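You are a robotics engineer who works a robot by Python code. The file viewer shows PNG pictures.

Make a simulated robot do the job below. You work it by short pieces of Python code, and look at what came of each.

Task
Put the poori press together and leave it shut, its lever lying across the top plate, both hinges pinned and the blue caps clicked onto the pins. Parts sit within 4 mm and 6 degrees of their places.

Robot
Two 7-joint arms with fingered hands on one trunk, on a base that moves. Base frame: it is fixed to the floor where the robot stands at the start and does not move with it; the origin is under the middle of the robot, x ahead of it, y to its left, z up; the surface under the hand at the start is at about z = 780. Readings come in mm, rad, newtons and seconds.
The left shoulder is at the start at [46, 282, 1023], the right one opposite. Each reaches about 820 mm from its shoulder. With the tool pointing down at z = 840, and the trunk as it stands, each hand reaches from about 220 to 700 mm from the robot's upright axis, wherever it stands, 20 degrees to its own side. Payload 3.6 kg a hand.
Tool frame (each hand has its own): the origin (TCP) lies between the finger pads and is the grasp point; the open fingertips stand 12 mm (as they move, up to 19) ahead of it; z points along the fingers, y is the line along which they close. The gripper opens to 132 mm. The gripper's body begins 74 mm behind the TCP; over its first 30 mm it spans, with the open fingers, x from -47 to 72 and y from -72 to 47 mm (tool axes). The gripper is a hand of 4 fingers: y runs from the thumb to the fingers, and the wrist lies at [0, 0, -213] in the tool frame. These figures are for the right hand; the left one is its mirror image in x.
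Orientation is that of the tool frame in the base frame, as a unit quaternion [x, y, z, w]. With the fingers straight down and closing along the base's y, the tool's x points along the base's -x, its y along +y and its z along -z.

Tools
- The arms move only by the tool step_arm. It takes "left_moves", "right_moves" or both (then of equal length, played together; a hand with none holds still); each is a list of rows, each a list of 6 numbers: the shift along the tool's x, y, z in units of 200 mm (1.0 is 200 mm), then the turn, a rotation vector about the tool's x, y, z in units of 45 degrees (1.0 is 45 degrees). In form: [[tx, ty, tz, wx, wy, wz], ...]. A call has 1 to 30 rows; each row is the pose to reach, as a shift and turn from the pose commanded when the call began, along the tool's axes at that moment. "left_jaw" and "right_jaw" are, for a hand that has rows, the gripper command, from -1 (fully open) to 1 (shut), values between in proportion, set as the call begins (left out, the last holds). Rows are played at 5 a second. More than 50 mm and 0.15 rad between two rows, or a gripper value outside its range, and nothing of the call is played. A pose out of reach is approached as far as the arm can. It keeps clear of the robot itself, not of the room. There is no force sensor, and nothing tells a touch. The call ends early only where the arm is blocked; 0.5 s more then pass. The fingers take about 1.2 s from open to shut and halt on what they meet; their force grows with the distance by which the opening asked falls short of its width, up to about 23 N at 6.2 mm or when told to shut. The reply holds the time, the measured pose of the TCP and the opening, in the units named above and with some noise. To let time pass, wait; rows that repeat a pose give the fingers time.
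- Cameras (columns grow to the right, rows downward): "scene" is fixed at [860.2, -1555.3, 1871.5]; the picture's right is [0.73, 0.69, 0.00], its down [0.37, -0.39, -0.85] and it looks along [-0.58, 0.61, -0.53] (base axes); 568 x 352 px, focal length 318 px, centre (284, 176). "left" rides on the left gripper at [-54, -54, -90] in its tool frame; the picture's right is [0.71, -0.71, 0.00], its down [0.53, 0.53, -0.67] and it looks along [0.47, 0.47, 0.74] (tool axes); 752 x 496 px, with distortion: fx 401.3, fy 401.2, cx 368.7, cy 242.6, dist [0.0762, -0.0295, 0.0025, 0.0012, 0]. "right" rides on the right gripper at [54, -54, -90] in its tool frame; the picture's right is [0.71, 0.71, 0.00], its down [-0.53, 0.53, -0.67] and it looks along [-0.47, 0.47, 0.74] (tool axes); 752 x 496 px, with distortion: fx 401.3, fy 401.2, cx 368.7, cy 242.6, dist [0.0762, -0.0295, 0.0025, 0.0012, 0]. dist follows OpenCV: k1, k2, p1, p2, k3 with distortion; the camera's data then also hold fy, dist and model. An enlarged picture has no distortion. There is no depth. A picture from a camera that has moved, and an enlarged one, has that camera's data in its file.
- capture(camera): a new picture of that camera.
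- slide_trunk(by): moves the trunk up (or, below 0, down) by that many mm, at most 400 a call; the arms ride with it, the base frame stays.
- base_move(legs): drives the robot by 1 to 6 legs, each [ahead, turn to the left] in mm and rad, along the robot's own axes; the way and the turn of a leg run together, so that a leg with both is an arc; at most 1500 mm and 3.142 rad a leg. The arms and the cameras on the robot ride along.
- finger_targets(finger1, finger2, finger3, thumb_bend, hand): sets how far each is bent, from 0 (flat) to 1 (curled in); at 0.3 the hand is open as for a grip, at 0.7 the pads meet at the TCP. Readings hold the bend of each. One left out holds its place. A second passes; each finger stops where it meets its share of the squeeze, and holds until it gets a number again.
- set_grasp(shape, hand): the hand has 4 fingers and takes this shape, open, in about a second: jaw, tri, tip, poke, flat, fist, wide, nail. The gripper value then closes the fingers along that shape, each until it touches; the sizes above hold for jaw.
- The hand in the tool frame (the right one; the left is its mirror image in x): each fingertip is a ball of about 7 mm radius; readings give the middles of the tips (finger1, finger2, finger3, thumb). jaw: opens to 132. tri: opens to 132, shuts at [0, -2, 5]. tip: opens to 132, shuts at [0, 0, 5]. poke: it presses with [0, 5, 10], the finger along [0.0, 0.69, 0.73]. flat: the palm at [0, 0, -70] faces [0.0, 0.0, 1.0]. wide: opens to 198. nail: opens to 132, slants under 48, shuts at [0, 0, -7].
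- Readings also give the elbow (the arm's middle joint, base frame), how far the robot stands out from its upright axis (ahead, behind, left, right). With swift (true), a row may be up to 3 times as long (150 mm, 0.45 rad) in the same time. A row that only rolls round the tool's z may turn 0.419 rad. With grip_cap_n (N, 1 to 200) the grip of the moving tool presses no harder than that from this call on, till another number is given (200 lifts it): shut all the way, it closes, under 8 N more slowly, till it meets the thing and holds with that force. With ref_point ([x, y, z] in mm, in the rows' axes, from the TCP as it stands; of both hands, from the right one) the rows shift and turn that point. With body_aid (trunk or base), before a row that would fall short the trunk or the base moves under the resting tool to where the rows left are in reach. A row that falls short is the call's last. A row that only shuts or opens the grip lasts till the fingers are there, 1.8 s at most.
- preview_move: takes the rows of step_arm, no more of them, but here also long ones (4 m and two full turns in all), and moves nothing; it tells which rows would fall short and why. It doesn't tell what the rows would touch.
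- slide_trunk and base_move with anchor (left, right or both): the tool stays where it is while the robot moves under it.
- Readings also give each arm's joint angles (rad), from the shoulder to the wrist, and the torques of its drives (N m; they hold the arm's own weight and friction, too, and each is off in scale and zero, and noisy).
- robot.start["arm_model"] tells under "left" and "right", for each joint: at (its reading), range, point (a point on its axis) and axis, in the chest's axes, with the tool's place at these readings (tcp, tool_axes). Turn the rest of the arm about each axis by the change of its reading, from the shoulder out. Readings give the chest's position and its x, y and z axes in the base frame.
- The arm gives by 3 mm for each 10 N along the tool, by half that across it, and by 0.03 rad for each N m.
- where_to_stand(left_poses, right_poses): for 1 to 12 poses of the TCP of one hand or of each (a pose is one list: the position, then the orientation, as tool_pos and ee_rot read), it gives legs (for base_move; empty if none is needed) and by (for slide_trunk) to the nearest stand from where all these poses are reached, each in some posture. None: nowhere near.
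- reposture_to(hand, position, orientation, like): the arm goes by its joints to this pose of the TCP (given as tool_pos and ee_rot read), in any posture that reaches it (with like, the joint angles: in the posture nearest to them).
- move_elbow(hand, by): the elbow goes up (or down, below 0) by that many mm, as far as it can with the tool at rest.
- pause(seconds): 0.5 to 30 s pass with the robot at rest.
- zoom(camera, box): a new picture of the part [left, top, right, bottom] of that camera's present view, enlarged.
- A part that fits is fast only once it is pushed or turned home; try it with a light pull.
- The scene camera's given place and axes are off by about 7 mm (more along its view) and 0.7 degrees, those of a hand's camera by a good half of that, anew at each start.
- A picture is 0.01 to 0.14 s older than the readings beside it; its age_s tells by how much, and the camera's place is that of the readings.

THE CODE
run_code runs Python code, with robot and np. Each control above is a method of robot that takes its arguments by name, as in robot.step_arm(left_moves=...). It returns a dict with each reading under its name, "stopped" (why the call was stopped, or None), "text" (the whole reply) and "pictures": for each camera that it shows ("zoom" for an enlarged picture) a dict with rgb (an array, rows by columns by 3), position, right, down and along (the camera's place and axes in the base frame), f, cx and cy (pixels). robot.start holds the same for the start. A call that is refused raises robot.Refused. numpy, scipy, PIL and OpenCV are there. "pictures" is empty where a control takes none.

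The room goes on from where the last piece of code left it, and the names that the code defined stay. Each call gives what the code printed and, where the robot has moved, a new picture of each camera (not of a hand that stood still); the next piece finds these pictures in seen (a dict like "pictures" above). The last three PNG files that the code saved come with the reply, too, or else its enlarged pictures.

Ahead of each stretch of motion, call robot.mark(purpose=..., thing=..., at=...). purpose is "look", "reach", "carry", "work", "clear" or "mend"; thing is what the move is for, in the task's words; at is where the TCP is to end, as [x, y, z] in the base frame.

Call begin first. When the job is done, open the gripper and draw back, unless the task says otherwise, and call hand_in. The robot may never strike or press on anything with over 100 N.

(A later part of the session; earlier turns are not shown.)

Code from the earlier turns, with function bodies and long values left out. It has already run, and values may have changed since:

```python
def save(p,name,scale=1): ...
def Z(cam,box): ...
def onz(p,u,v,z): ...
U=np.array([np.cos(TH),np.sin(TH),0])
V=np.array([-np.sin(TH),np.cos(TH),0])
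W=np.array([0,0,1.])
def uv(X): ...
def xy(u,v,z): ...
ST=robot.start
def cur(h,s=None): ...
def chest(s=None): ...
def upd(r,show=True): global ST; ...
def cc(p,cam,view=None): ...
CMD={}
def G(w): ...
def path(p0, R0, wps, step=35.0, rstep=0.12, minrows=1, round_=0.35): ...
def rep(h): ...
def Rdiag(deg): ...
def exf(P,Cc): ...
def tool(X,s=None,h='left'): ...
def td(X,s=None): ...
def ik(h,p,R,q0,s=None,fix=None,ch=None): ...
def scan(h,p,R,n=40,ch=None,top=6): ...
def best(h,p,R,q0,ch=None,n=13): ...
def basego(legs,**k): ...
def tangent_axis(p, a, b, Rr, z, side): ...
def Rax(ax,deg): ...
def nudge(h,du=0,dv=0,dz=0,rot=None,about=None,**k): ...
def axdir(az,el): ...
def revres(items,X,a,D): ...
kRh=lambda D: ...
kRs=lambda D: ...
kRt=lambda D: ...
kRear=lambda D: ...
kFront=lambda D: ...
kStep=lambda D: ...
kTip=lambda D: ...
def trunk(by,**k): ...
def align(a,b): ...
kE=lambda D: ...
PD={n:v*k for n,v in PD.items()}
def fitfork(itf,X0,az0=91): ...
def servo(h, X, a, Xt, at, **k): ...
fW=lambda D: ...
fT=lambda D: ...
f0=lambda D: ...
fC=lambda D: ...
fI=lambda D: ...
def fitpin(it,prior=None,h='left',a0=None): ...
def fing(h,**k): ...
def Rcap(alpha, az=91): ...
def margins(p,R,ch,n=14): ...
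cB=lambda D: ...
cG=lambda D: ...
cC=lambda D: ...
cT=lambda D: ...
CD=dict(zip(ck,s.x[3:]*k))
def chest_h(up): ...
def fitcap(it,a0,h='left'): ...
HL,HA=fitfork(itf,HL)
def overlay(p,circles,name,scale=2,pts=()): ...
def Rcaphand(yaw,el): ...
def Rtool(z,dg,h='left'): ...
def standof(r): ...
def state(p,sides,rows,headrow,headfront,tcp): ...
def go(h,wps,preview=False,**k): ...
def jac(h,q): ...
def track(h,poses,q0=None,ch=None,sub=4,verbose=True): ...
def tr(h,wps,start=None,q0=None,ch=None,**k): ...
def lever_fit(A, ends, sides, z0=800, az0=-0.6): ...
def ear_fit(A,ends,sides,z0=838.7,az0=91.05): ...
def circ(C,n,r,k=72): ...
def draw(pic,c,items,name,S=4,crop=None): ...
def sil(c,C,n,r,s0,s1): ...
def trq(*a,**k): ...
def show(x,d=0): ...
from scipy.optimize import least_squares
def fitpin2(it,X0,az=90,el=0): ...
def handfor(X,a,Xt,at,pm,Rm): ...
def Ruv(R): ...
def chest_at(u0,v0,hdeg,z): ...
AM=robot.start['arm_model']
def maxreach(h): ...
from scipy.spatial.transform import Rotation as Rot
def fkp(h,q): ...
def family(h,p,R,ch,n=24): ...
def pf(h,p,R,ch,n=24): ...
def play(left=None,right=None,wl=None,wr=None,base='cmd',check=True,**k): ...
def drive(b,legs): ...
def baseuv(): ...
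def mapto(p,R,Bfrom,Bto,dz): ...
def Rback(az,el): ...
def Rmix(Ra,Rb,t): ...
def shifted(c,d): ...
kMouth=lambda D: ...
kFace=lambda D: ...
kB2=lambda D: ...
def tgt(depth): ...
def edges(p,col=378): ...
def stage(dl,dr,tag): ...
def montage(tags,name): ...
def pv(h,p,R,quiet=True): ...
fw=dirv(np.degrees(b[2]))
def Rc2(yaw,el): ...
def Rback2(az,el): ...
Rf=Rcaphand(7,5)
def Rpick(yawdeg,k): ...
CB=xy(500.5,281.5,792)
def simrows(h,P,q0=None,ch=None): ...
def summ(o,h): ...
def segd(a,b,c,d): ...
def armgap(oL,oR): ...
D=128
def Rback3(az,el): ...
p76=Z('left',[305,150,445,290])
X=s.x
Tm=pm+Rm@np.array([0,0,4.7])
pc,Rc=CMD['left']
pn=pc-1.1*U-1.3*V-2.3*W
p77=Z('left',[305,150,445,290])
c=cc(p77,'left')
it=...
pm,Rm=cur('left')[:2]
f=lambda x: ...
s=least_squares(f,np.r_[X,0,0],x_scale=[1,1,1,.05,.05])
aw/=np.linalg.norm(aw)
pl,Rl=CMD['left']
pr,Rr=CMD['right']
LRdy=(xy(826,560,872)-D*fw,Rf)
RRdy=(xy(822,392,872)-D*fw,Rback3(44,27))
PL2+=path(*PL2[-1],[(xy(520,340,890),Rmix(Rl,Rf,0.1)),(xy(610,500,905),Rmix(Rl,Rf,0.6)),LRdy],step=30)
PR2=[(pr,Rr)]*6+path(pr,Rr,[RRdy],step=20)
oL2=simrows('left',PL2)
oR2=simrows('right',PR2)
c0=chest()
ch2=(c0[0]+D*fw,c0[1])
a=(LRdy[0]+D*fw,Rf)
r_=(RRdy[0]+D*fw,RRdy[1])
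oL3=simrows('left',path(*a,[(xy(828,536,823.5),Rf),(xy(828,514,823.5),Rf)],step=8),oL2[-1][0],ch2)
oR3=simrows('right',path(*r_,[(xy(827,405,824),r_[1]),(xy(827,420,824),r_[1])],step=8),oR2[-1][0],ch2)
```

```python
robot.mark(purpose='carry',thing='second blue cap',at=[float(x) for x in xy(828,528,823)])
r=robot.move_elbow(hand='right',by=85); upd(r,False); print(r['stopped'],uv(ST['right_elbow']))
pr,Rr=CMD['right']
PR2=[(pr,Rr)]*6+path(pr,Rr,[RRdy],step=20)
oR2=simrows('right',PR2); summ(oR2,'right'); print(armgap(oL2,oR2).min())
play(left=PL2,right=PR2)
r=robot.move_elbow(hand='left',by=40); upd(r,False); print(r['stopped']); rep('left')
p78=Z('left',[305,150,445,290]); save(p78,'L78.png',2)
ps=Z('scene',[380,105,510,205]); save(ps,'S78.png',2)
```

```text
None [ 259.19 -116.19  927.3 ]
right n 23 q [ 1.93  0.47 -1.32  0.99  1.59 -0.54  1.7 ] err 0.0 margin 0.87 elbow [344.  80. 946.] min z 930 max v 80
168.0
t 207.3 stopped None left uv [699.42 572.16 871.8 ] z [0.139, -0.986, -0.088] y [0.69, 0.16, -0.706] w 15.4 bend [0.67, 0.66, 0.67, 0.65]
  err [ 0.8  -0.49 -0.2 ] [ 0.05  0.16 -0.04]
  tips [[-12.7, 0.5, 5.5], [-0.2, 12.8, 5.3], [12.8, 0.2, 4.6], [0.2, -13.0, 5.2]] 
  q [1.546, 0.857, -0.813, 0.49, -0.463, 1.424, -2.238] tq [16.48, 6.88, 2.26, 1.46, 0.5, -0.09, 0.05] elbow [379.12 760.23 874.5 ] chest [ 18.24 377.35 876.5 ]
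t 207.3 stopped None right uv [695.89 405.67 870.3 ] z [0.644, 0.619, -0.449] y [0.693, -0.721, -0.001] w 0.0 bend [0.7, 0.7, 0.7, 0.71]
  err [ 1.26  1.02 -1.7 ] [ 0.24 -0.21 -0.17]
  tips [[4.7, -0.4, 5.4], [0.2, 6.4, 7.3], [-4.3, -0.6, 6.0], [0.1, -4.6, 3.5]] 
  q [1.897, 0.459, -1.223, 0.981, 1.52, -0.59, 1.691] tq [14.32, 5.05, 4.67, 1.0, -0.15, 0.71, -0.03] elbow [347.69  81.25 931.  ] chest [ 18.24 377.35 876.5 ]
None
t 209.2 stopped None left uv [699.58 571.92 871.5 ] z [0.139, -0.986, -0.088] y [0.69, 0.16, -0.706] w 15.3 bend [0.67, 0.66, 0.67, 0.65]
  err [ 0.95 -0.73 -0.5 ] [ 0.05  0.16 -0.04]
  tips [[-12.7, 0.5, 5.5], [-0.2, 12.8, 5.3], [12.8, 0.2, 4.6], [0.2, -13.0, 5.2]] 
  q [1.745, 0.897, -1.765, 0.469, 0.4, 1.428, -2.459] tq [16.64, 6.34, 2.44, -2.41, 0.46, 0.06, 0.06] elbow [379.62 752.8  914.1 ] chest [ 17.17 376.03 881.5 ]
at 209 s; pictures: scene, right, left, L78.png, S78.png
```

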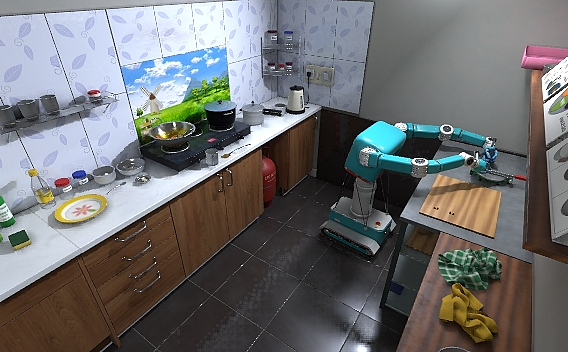

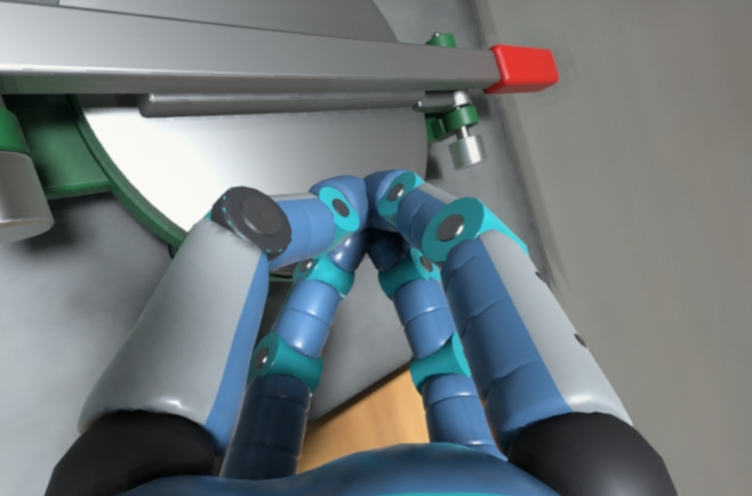

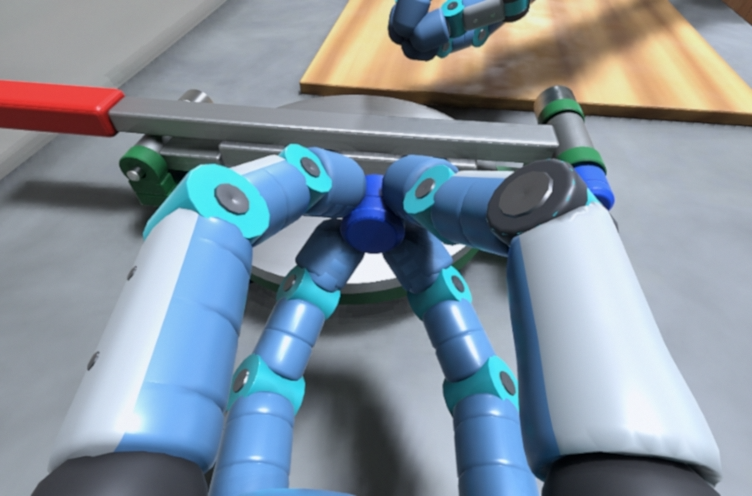

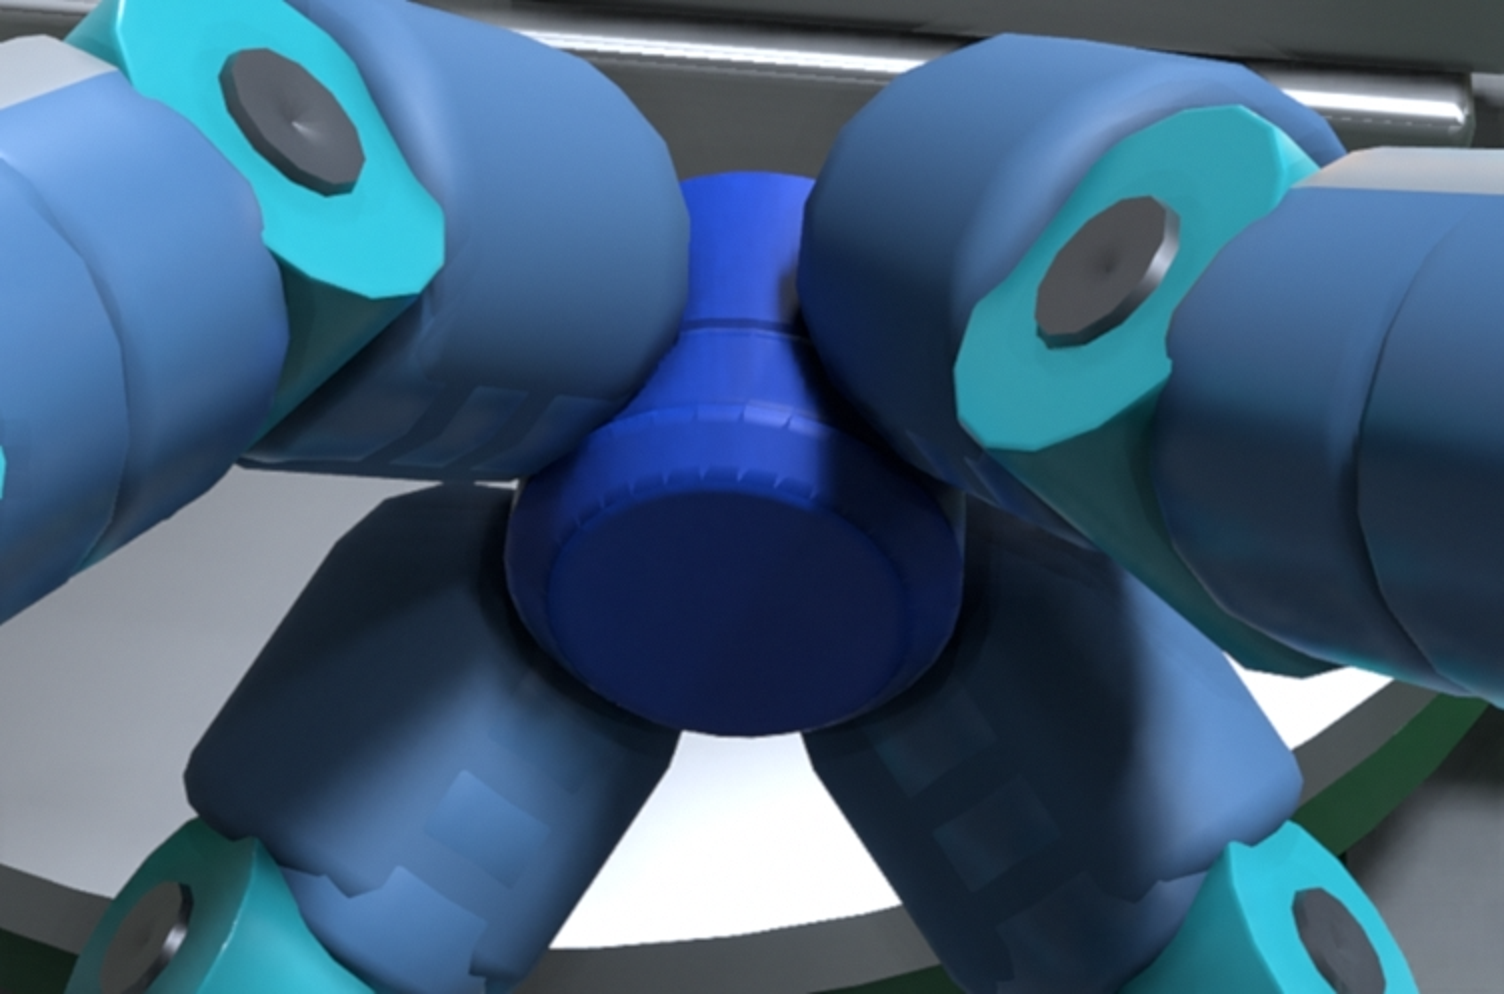

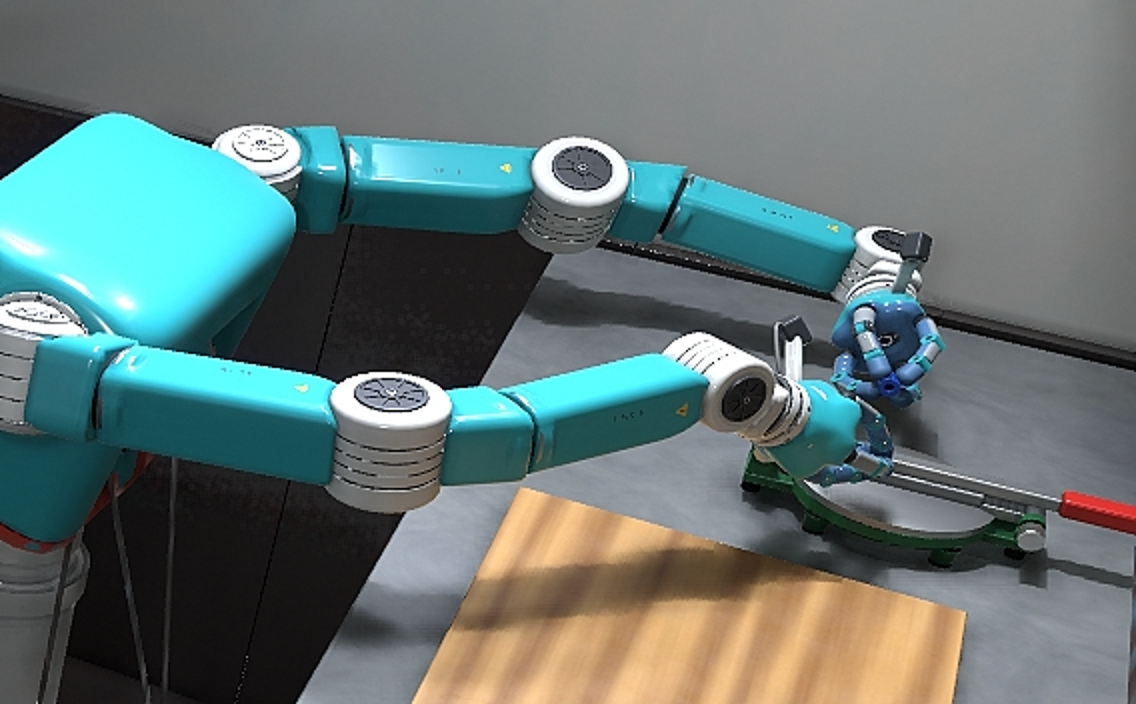

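```python
basego([[126,0]])
print(baseuv()); CMD['left']=cur('left')[:2]; CMD['right']=cur('right')[:2]
rep('left'); rep('right')
pL=Z('left',[310,60,440,260]); save(pL,'L79.png',2)
pR=Z('right',[260,20,480,200]); save(pR,'R79.png',2)
```

```text
base [24.3, 385.2, 0.094] [ 97.35 373.49   0.  ] -5.614196725770261 None
(np.float64(97.35316557682329), np.float64(373.48613247639014), np.float64(-0.09798621771937624))
t 211.0 stopped None left uv [827.23 557.8  871.6 ] z [0.139, -0.986, -0.088] y [0.69, 0.16, -0.706] w 15.5 bend [0.67, 0.66, 0.67, 0.65]
  err [0. 0. 0.] [0. 0. 0.]
  tips [[-12.7, 0.5, 5.5], [-0.2, 12.8, 5.3], [12.9, -0.5, 5.3], [0.2, -13.0, 5.2]] 
  q [1.745, 0.897, -1.763, 0.471, 0.398, 1.426, -2.459] tq [16.52, 5.8, 2.17, -2.83, 0.57, 0.14, 0.05] elbow [507.83 740.51 912.8 ] chest [144.39 364.95 880.9 ]
t 211.0 stopped None right uv [824.29 391.72 869.5 ] z [0.643, 0.62, -0.449] y [0.693, -0.721, -0.004] w 0.0 bend [0.7, 0.7, 0.7, 0.71]
  err [0. 0. 0.] [0. 0. 0.]
  tips [[4.7, -0.4, 5.4], [0.2, 6.4, 7.3], [-4.3, -0.6, 6.0], [0.1, -4.6, 3.5]] 
  q [1.887, 0.45, -1.223, 0.97, 1.524, -0.586, 1.681] tq [14.84, 4.11, 4.54, 0.28, -0.04, 0.63, -0.13] elbow [470.04  69.18 932.7 ] chest [144.39 364.95 880.9 ]
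at 211 s; pictures: scene, right, left, L79.png, R79.png
```

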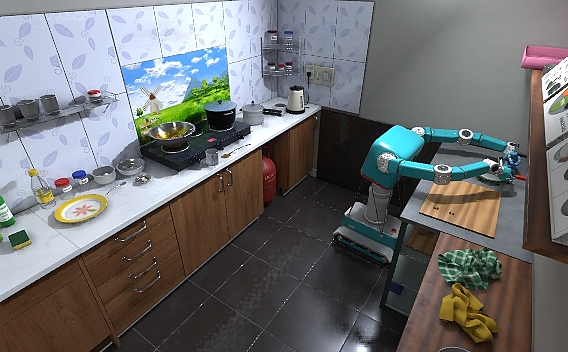

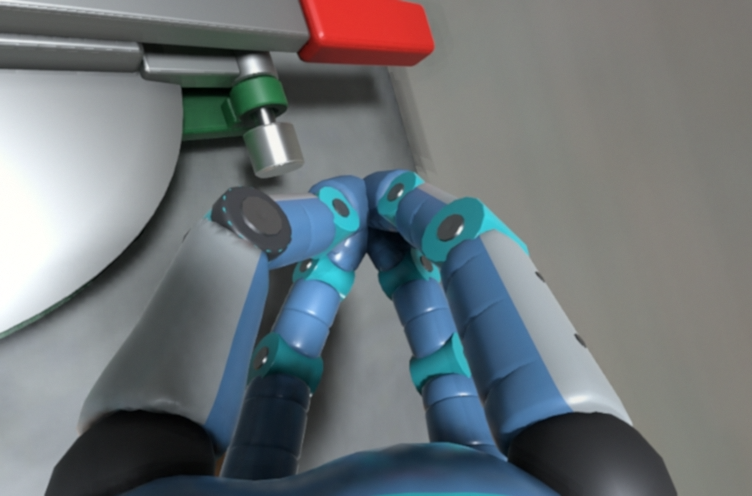

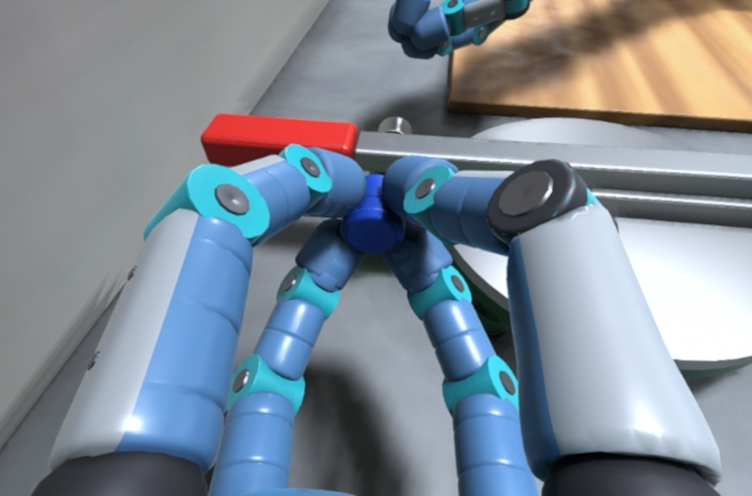

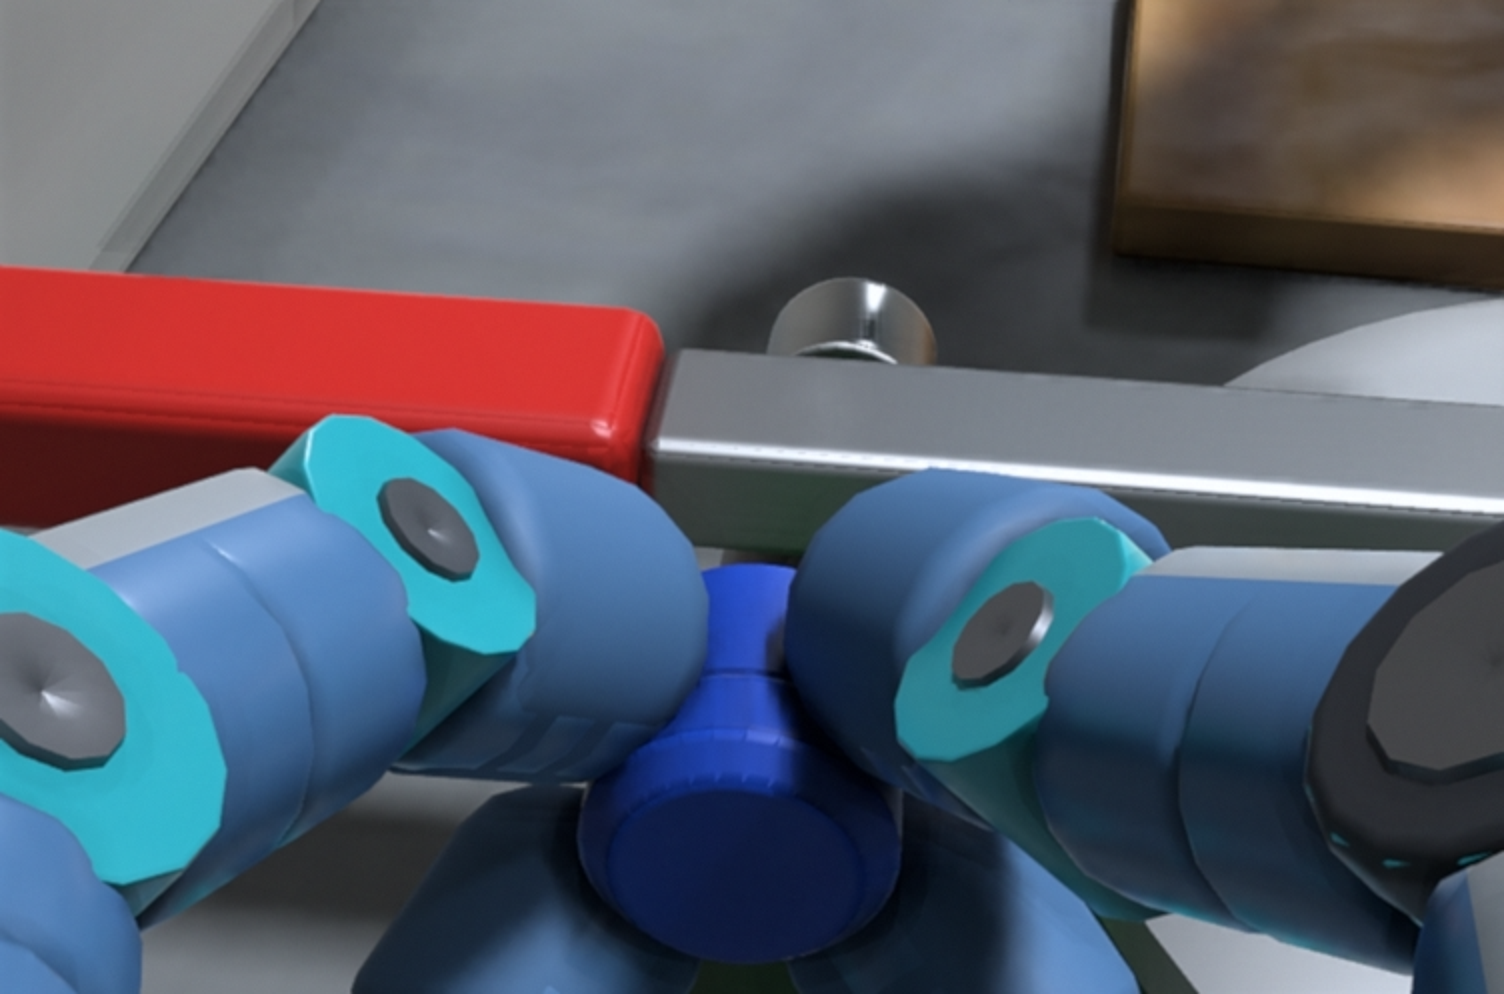

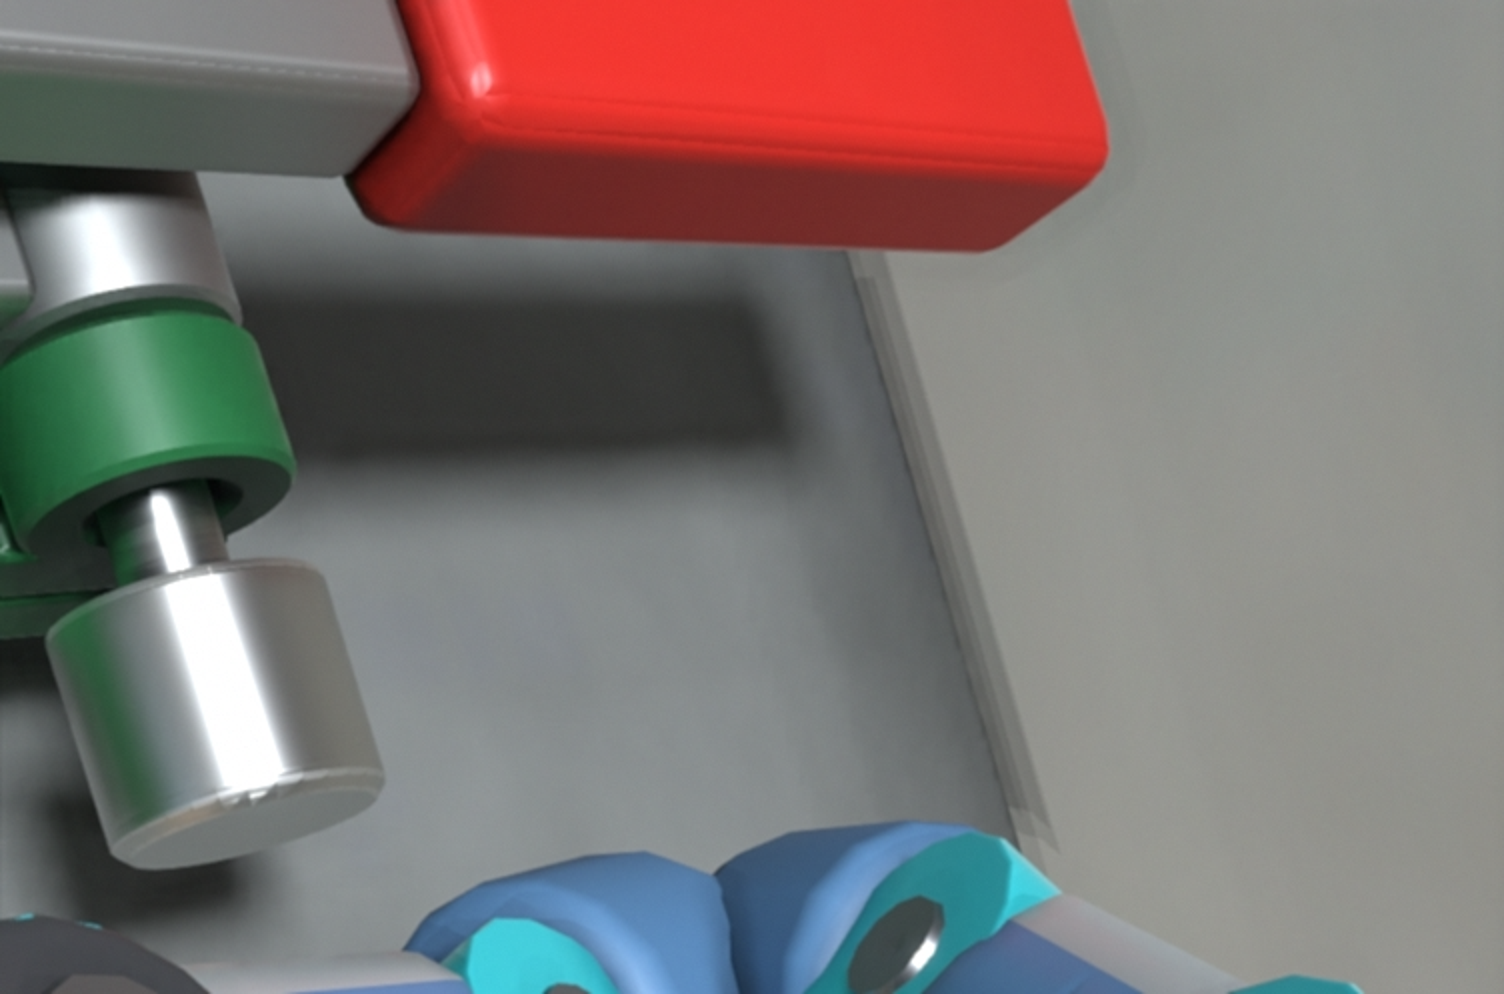

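```python
HF=xy(830.8,448.5,821.5)
c=cc(pR,'right')
it=[(c,'side',kRh,[(52,660),(105,840),(330,590),(383,765)]),(c,'rim',kFront,[(260,559),(47,635),(150,578)]),(c,'rim',kRear,[(160,869),(290,843),(250,803),(378,795)])]
s=least_squares(lambda x: revres(it,x,HA,PD),HF-23*HA); print('head rear (right cam)',uv(s.x),np.abs(s.fun).max())
c=cc(pL,'left')
kR10=lambda D:(1.1,10.0)
it=[(c,'rim',kR10,[(855,278),(790,305),(920,310)]),(c,'rim',kFront,[(845,341)]),(c,'side',kRh,[(769,350),(937,360)])]
s=least_squares(lambda x: revres(it,x,HA,PD),HF-23*HA); print('head rear (left cam)',uv(s.x),np.abs(s.fun).max())
c=cc(p77,'left')
it=[(c,'rim',cB,[(750,173)]),(c,'rim',cG,[(735,325)]),(c,'rim',cC,[(725,400),(508,555),(965,580)]),(c,'rim',cT,[(549,595),(908,618),(718,479),(745,737)])]
s=least_squares(lambda x: revres(it,x,W,CD),CB); print('cap upright fit',uv(s.x),np.round(s.fun,2))
p77m=xy(496.97,281.14,807.6); R77=Rm
capX=R77.T@(s.x-p77m); print(capX,R77.T@(-W))
it2=it
f=lambda x: revres(it2,x[:3],np.array([x[3],x[4],1])/np.sqrt(1+x[3]**2+x[4]**2),CD)
s2=least_squares(f,np.r_[s.x,0,0],x_scale=[1,1,1,.05,.05]); aw=np.r_[s2.x[3:],1]; aw/=np.linalg.norm(aw); print(uv(s2.x[:3]),R77.T@(s2.x[:3]-p77m),R77.T@(-aw),np.round(s2.fun,2))
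```

```text
head rear (right cam) [830.28 426.71 822.8 ] 0.23960509928210172
head rear (left cam) [832.04 417.52 817.44] 0.3042971408046417
cap upright fit [496.25 281.04 794.59] [-0.49  0.02  0.13 -0.05 -0.14  0.34  0.38  0.52  0.22]
[ 0.31 -2.97 12.69] [ 0.03 -0.17  0.98]
[497.5  281.36 794.58] [ 0.64 -1.74 12.9 ] [ 0.05 -0.1   0.99] [-0.02 -0.06 -0.19 -0.18 -0.13  0.34  0.29  0.19 -0.05]
at 211 s; pictures: none, as the robot has not moved
```

```python
ps=Z('scene',[484,130,530,185]); cs=cc(ps,'scene','S')
def axes_w(h,q,ch):
    m=AM[h]; A=[np.array(x,float)/np.linalg.norm(x) for x in m['axis']]; R=np.eye(3); out=[]
    for i in range(7):
        out.append(ch[1]@R@A[i]); R=R@Rot.from_rotvec(A[i]*(q[i]-m['at'][i])).as_matrix()
    return out
c0=chest(); items=[]
for h in('left','right'):
    q=np.array(ST[h+'_joint angles']); P=[c0[0]+c0[1]@x for x in fkp(h,q)[2]]; A=axes_w(h,q,c0)
    print(h,uv(P[5]),Ruv(A[5][:,None]).T.round(2))
    for s_ in(-45,45): items.append((circ(P[5]+s_*A[5],A[5],35),'red' if s_<0 else 'yellow'))
draw(ps,cs,items,'o.png',S=3)
```

```text
left [796.63 767.04 892.51] [[-0.12  0.07 -0.99]]
right [686.88 260.56 966.96] [[ 0.73 -0.68  0.09]]
at 211 s; pictures: o.png
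```

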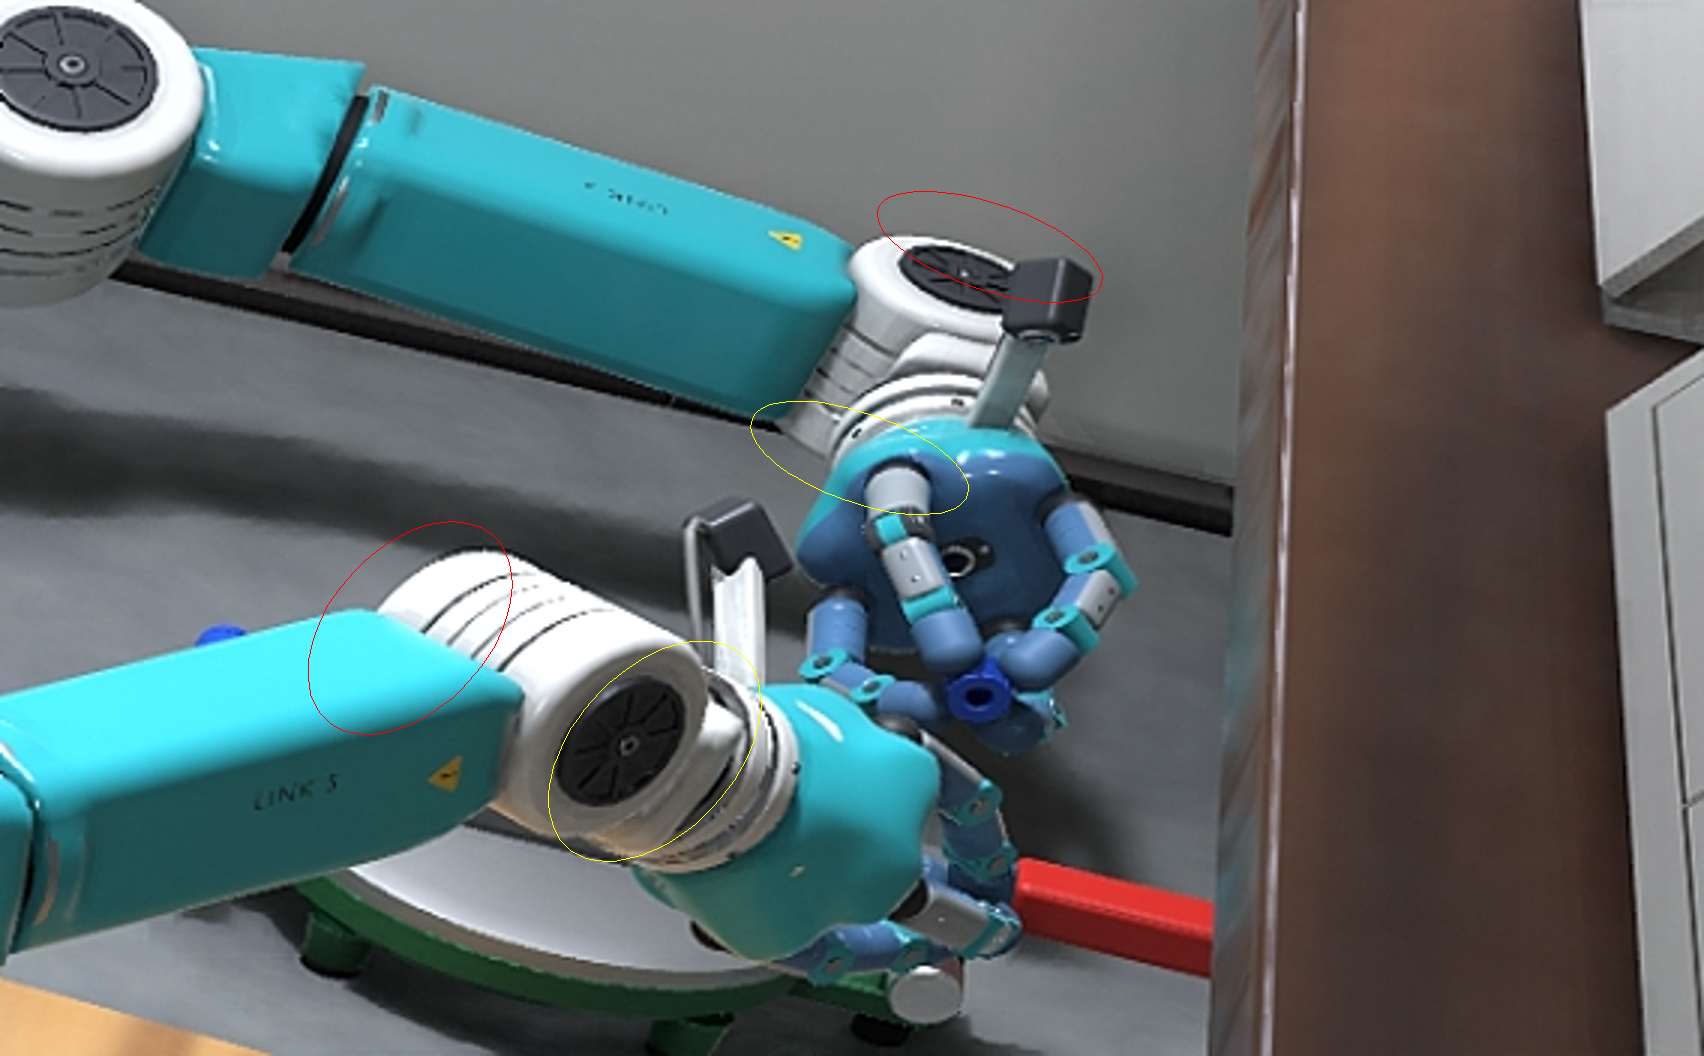

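```python
ha=HA; TIPF=HF+63.4*ha-0.2*W
pl,Rl=CMD['left']; pr,Rr=CMD['right']
capT=np.array([0.6,-2.0,14.0])
RT=Rcaphand(7,5.3); pT=TIPF+7*ha+0.8*W-RT@capT; print(uv(pT))
PL=path(pl,Rl,[(pT+12*ha+5*W,RT),(pT,RT)],step=6)
RB=Rback3(44,31)
pR1=xy(830.3,406,823); pR2=xy(830,421.3,823)
PR=path(pr,Rr,[(pR1-4*ha+4*W,RB),(pR1,RB)],step=9)+path(pR1,RB,[(pR2,RB)],step=2.6)
oL=simrows('left',PL); oR=simrows('right',PR+[(pR2+5*ha,RB)]); summ(oL,'left'); summ(oR,'right')
robot.mark(purpose='work',thing='first hinge pin and second blue cap',at=[float(x) for x in pT])
play(left=PL,right=PR)
pL=Z('left',[320,70,430,260]); save(pL,'L80.png',2)
pR=Z('right',[220,20,440,230]); save(pR,'R80.png',2)
ps=Z('scene',[492,150,527,195]); save(ps,'S80.png',2)
```

```text
[829.34 533.04 822.41]
left n 12 q [ 1.67  0.83 -1.75  0.47  0.41  1.38 -2.54] err 0.0 margin 0.39 elbow [514. 727. 886.] min z 886 max v 736
right n 16 q [ 1.88  0.28 -1.23  0.76  1.56 -0.61  1.58] err 0.0 margin 0.68 elbow [472. 120. 914.] min z 913 max v 120
t 214.5 stopped None left uv [827.71 531.94 824.5 ] z [0.136, -0.987, -0.089] y [0.69, 0.159, -0.706] w 15.5 bend [0.67, 0.66, 0.66, 0.65]
  err [-1.64 -1.1   2.09] [-0.18  0.12 -0.18]
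  tips [[-12.7, 0.5, 5.5], [-0.2, 12.8, 5.3], [12.9, -0.5, 5.3], [0.2, -13.0, 5.2]] 
  q [1.672, 0.84, -1.726, 0.483, 0.389, 1.37, -2.534] tq [16.77, 6.44, 2.23, -2.66, 0.54, 0.21, 0.05] elbow [509.25 726.88 889.7 ] chest [144.86 364.76 881.3 ]
t 214.5 stopped None right uv [830.99 418.33 821.9 ] z [0.619, 0.59, -0.518] y [0.69, -0.724, 0.001] w 0.0 bend [0.7, 0.7, 0.7, 0.72]
  err [ 0.99 -2.97 -1.1 ] [-0.18  0.15 -0.36]
  tips [[4.7, -0.4, 5.4], [0.2, 6.4, 7.3], [-4.3, -0.6, 6.0], [0.1, -4.6, 3.5]] 
  q [1.868, 0.3, -1.215, 0.784, 1.539, -0.62, 1.588] tq [16.0, 0.92, 3.89, 2.83, 0.47, 1.25, -0.08] elbow [470.55 111.67 916.4 ] chest [144.86 364.76 881.3 ]
at 215 s; pictures: scene, right, left, L80.png, R80.png, S80.png
```

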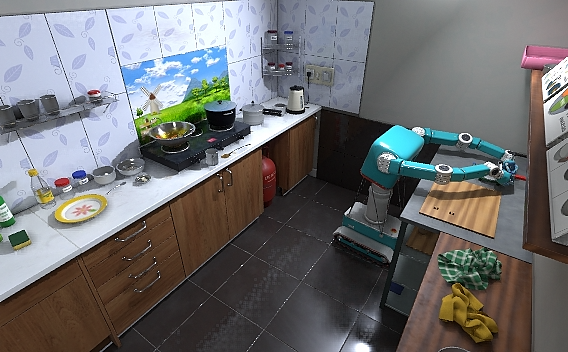

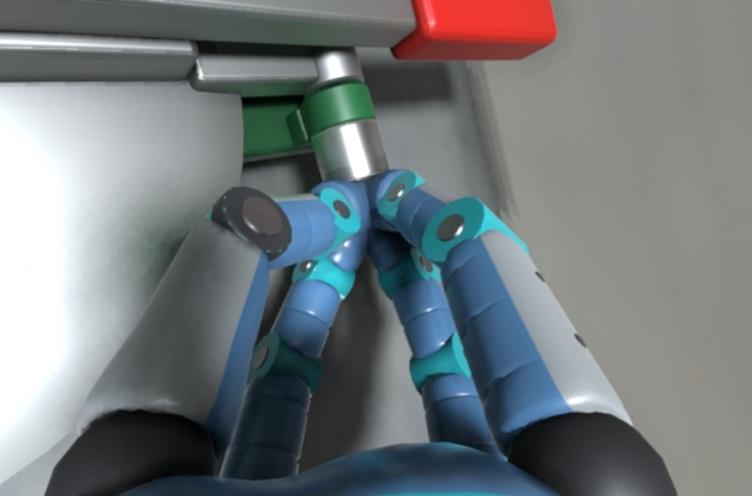

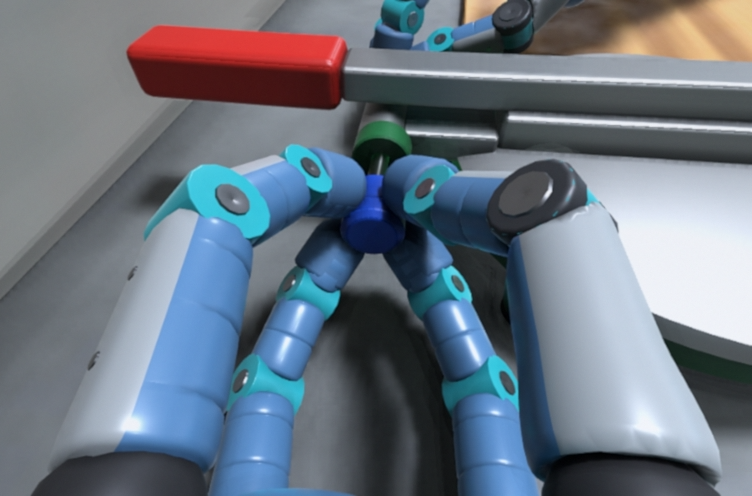

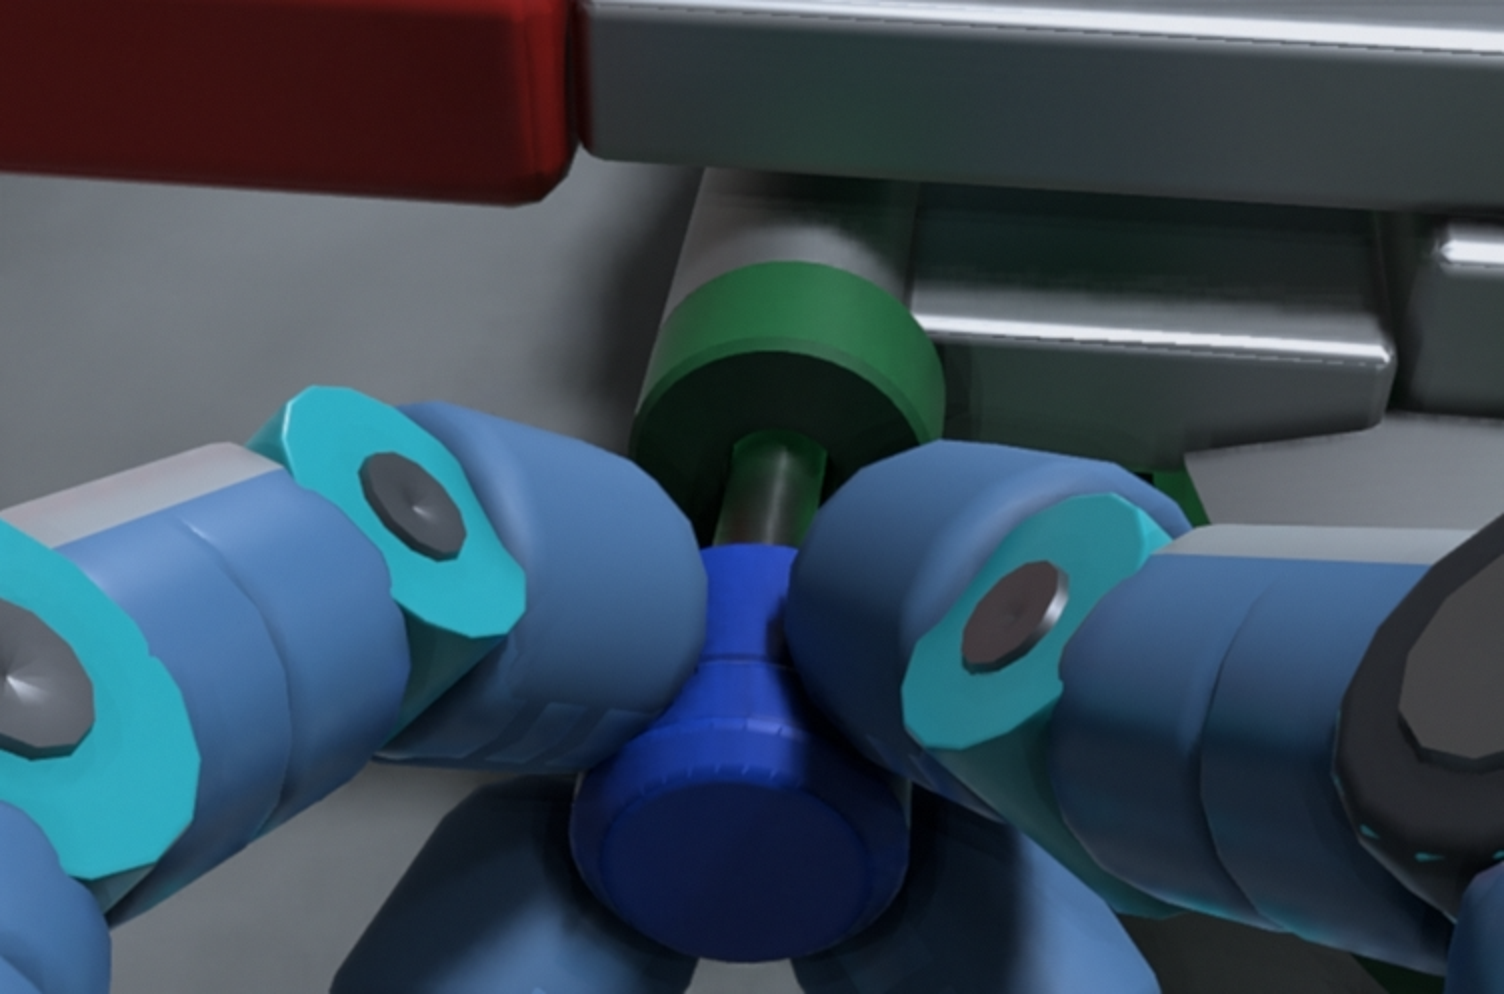

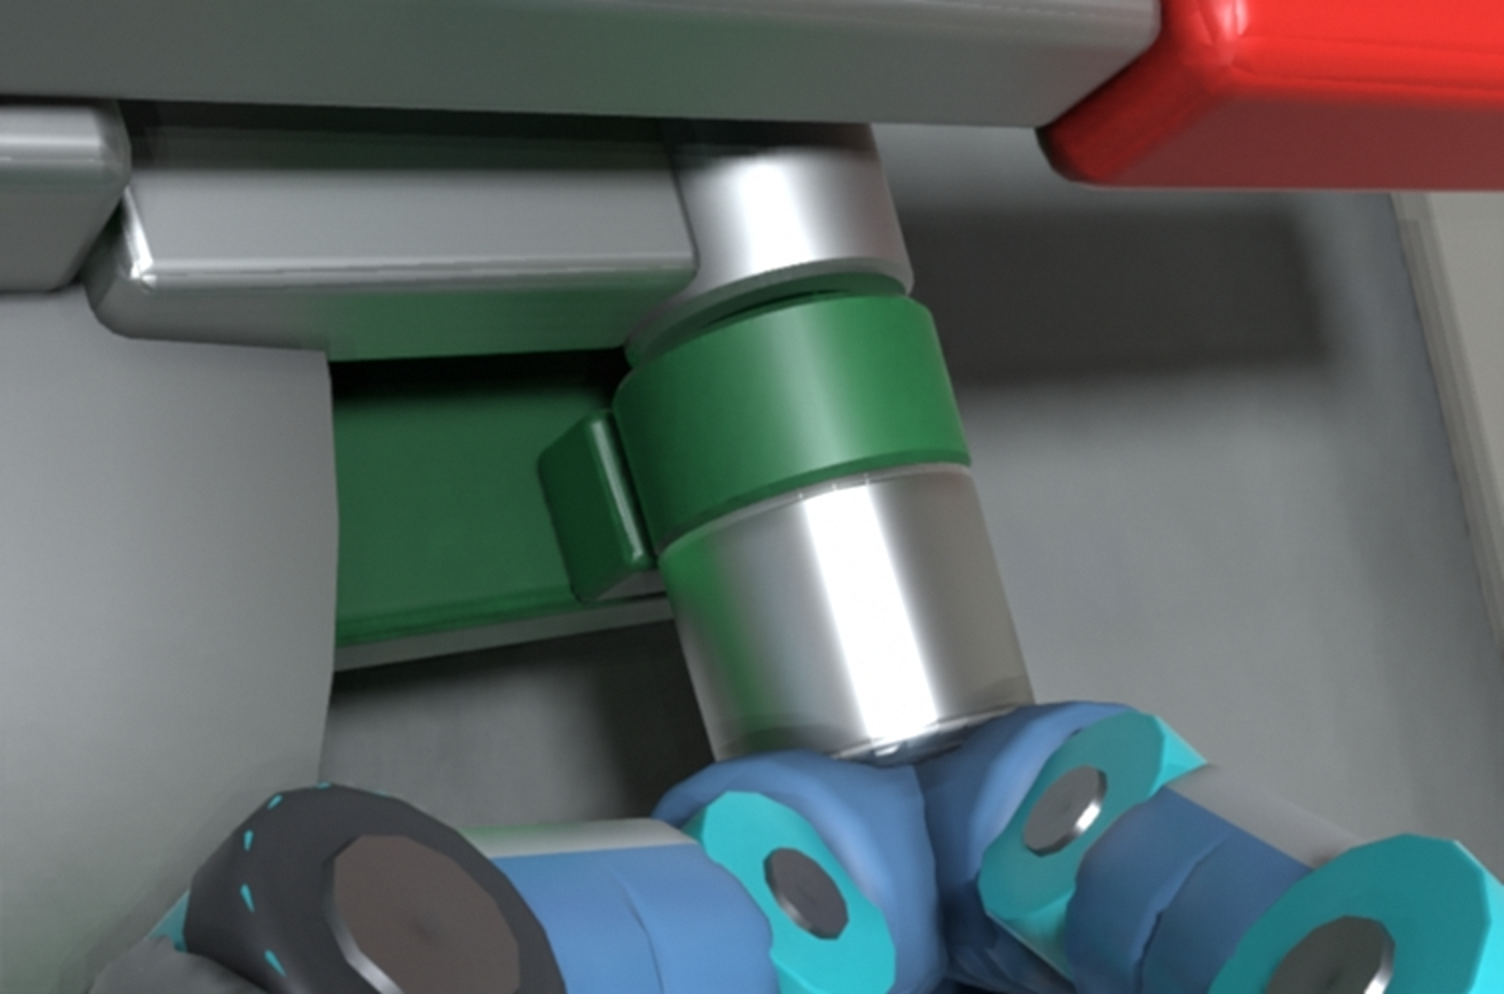

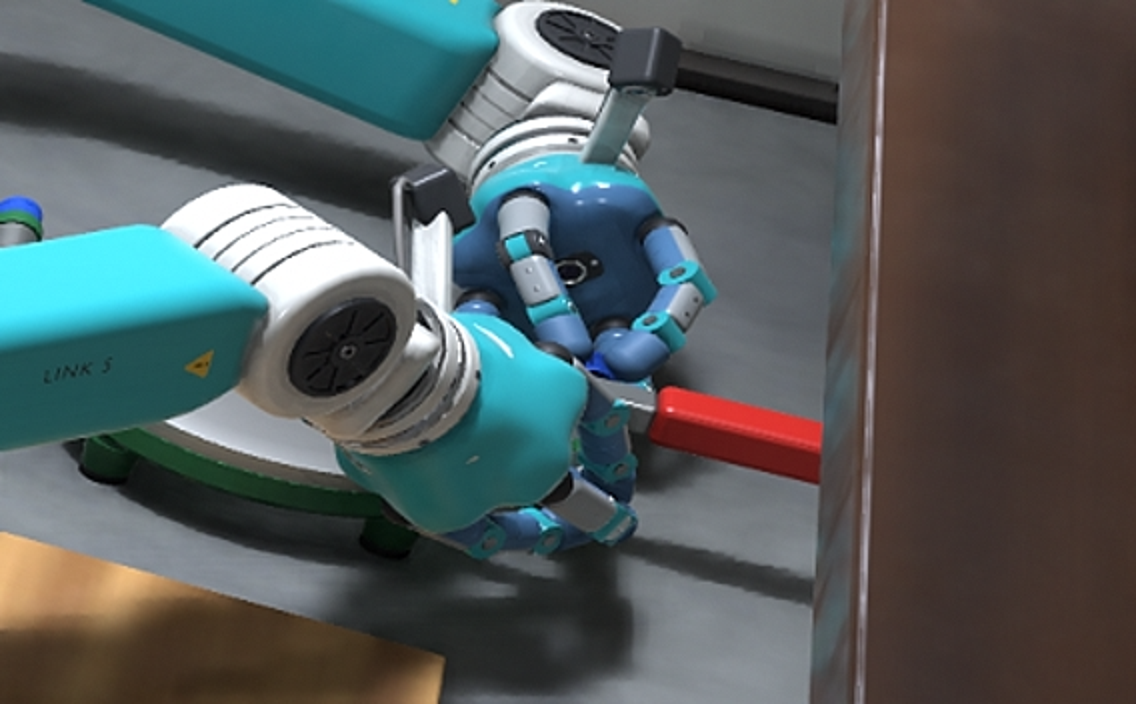

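```python
pLb=Z('left',[340,110,425,200]); save(pLb,'L80b.png',2)
```

```text
at 215 s; pictures: L80b.png
```

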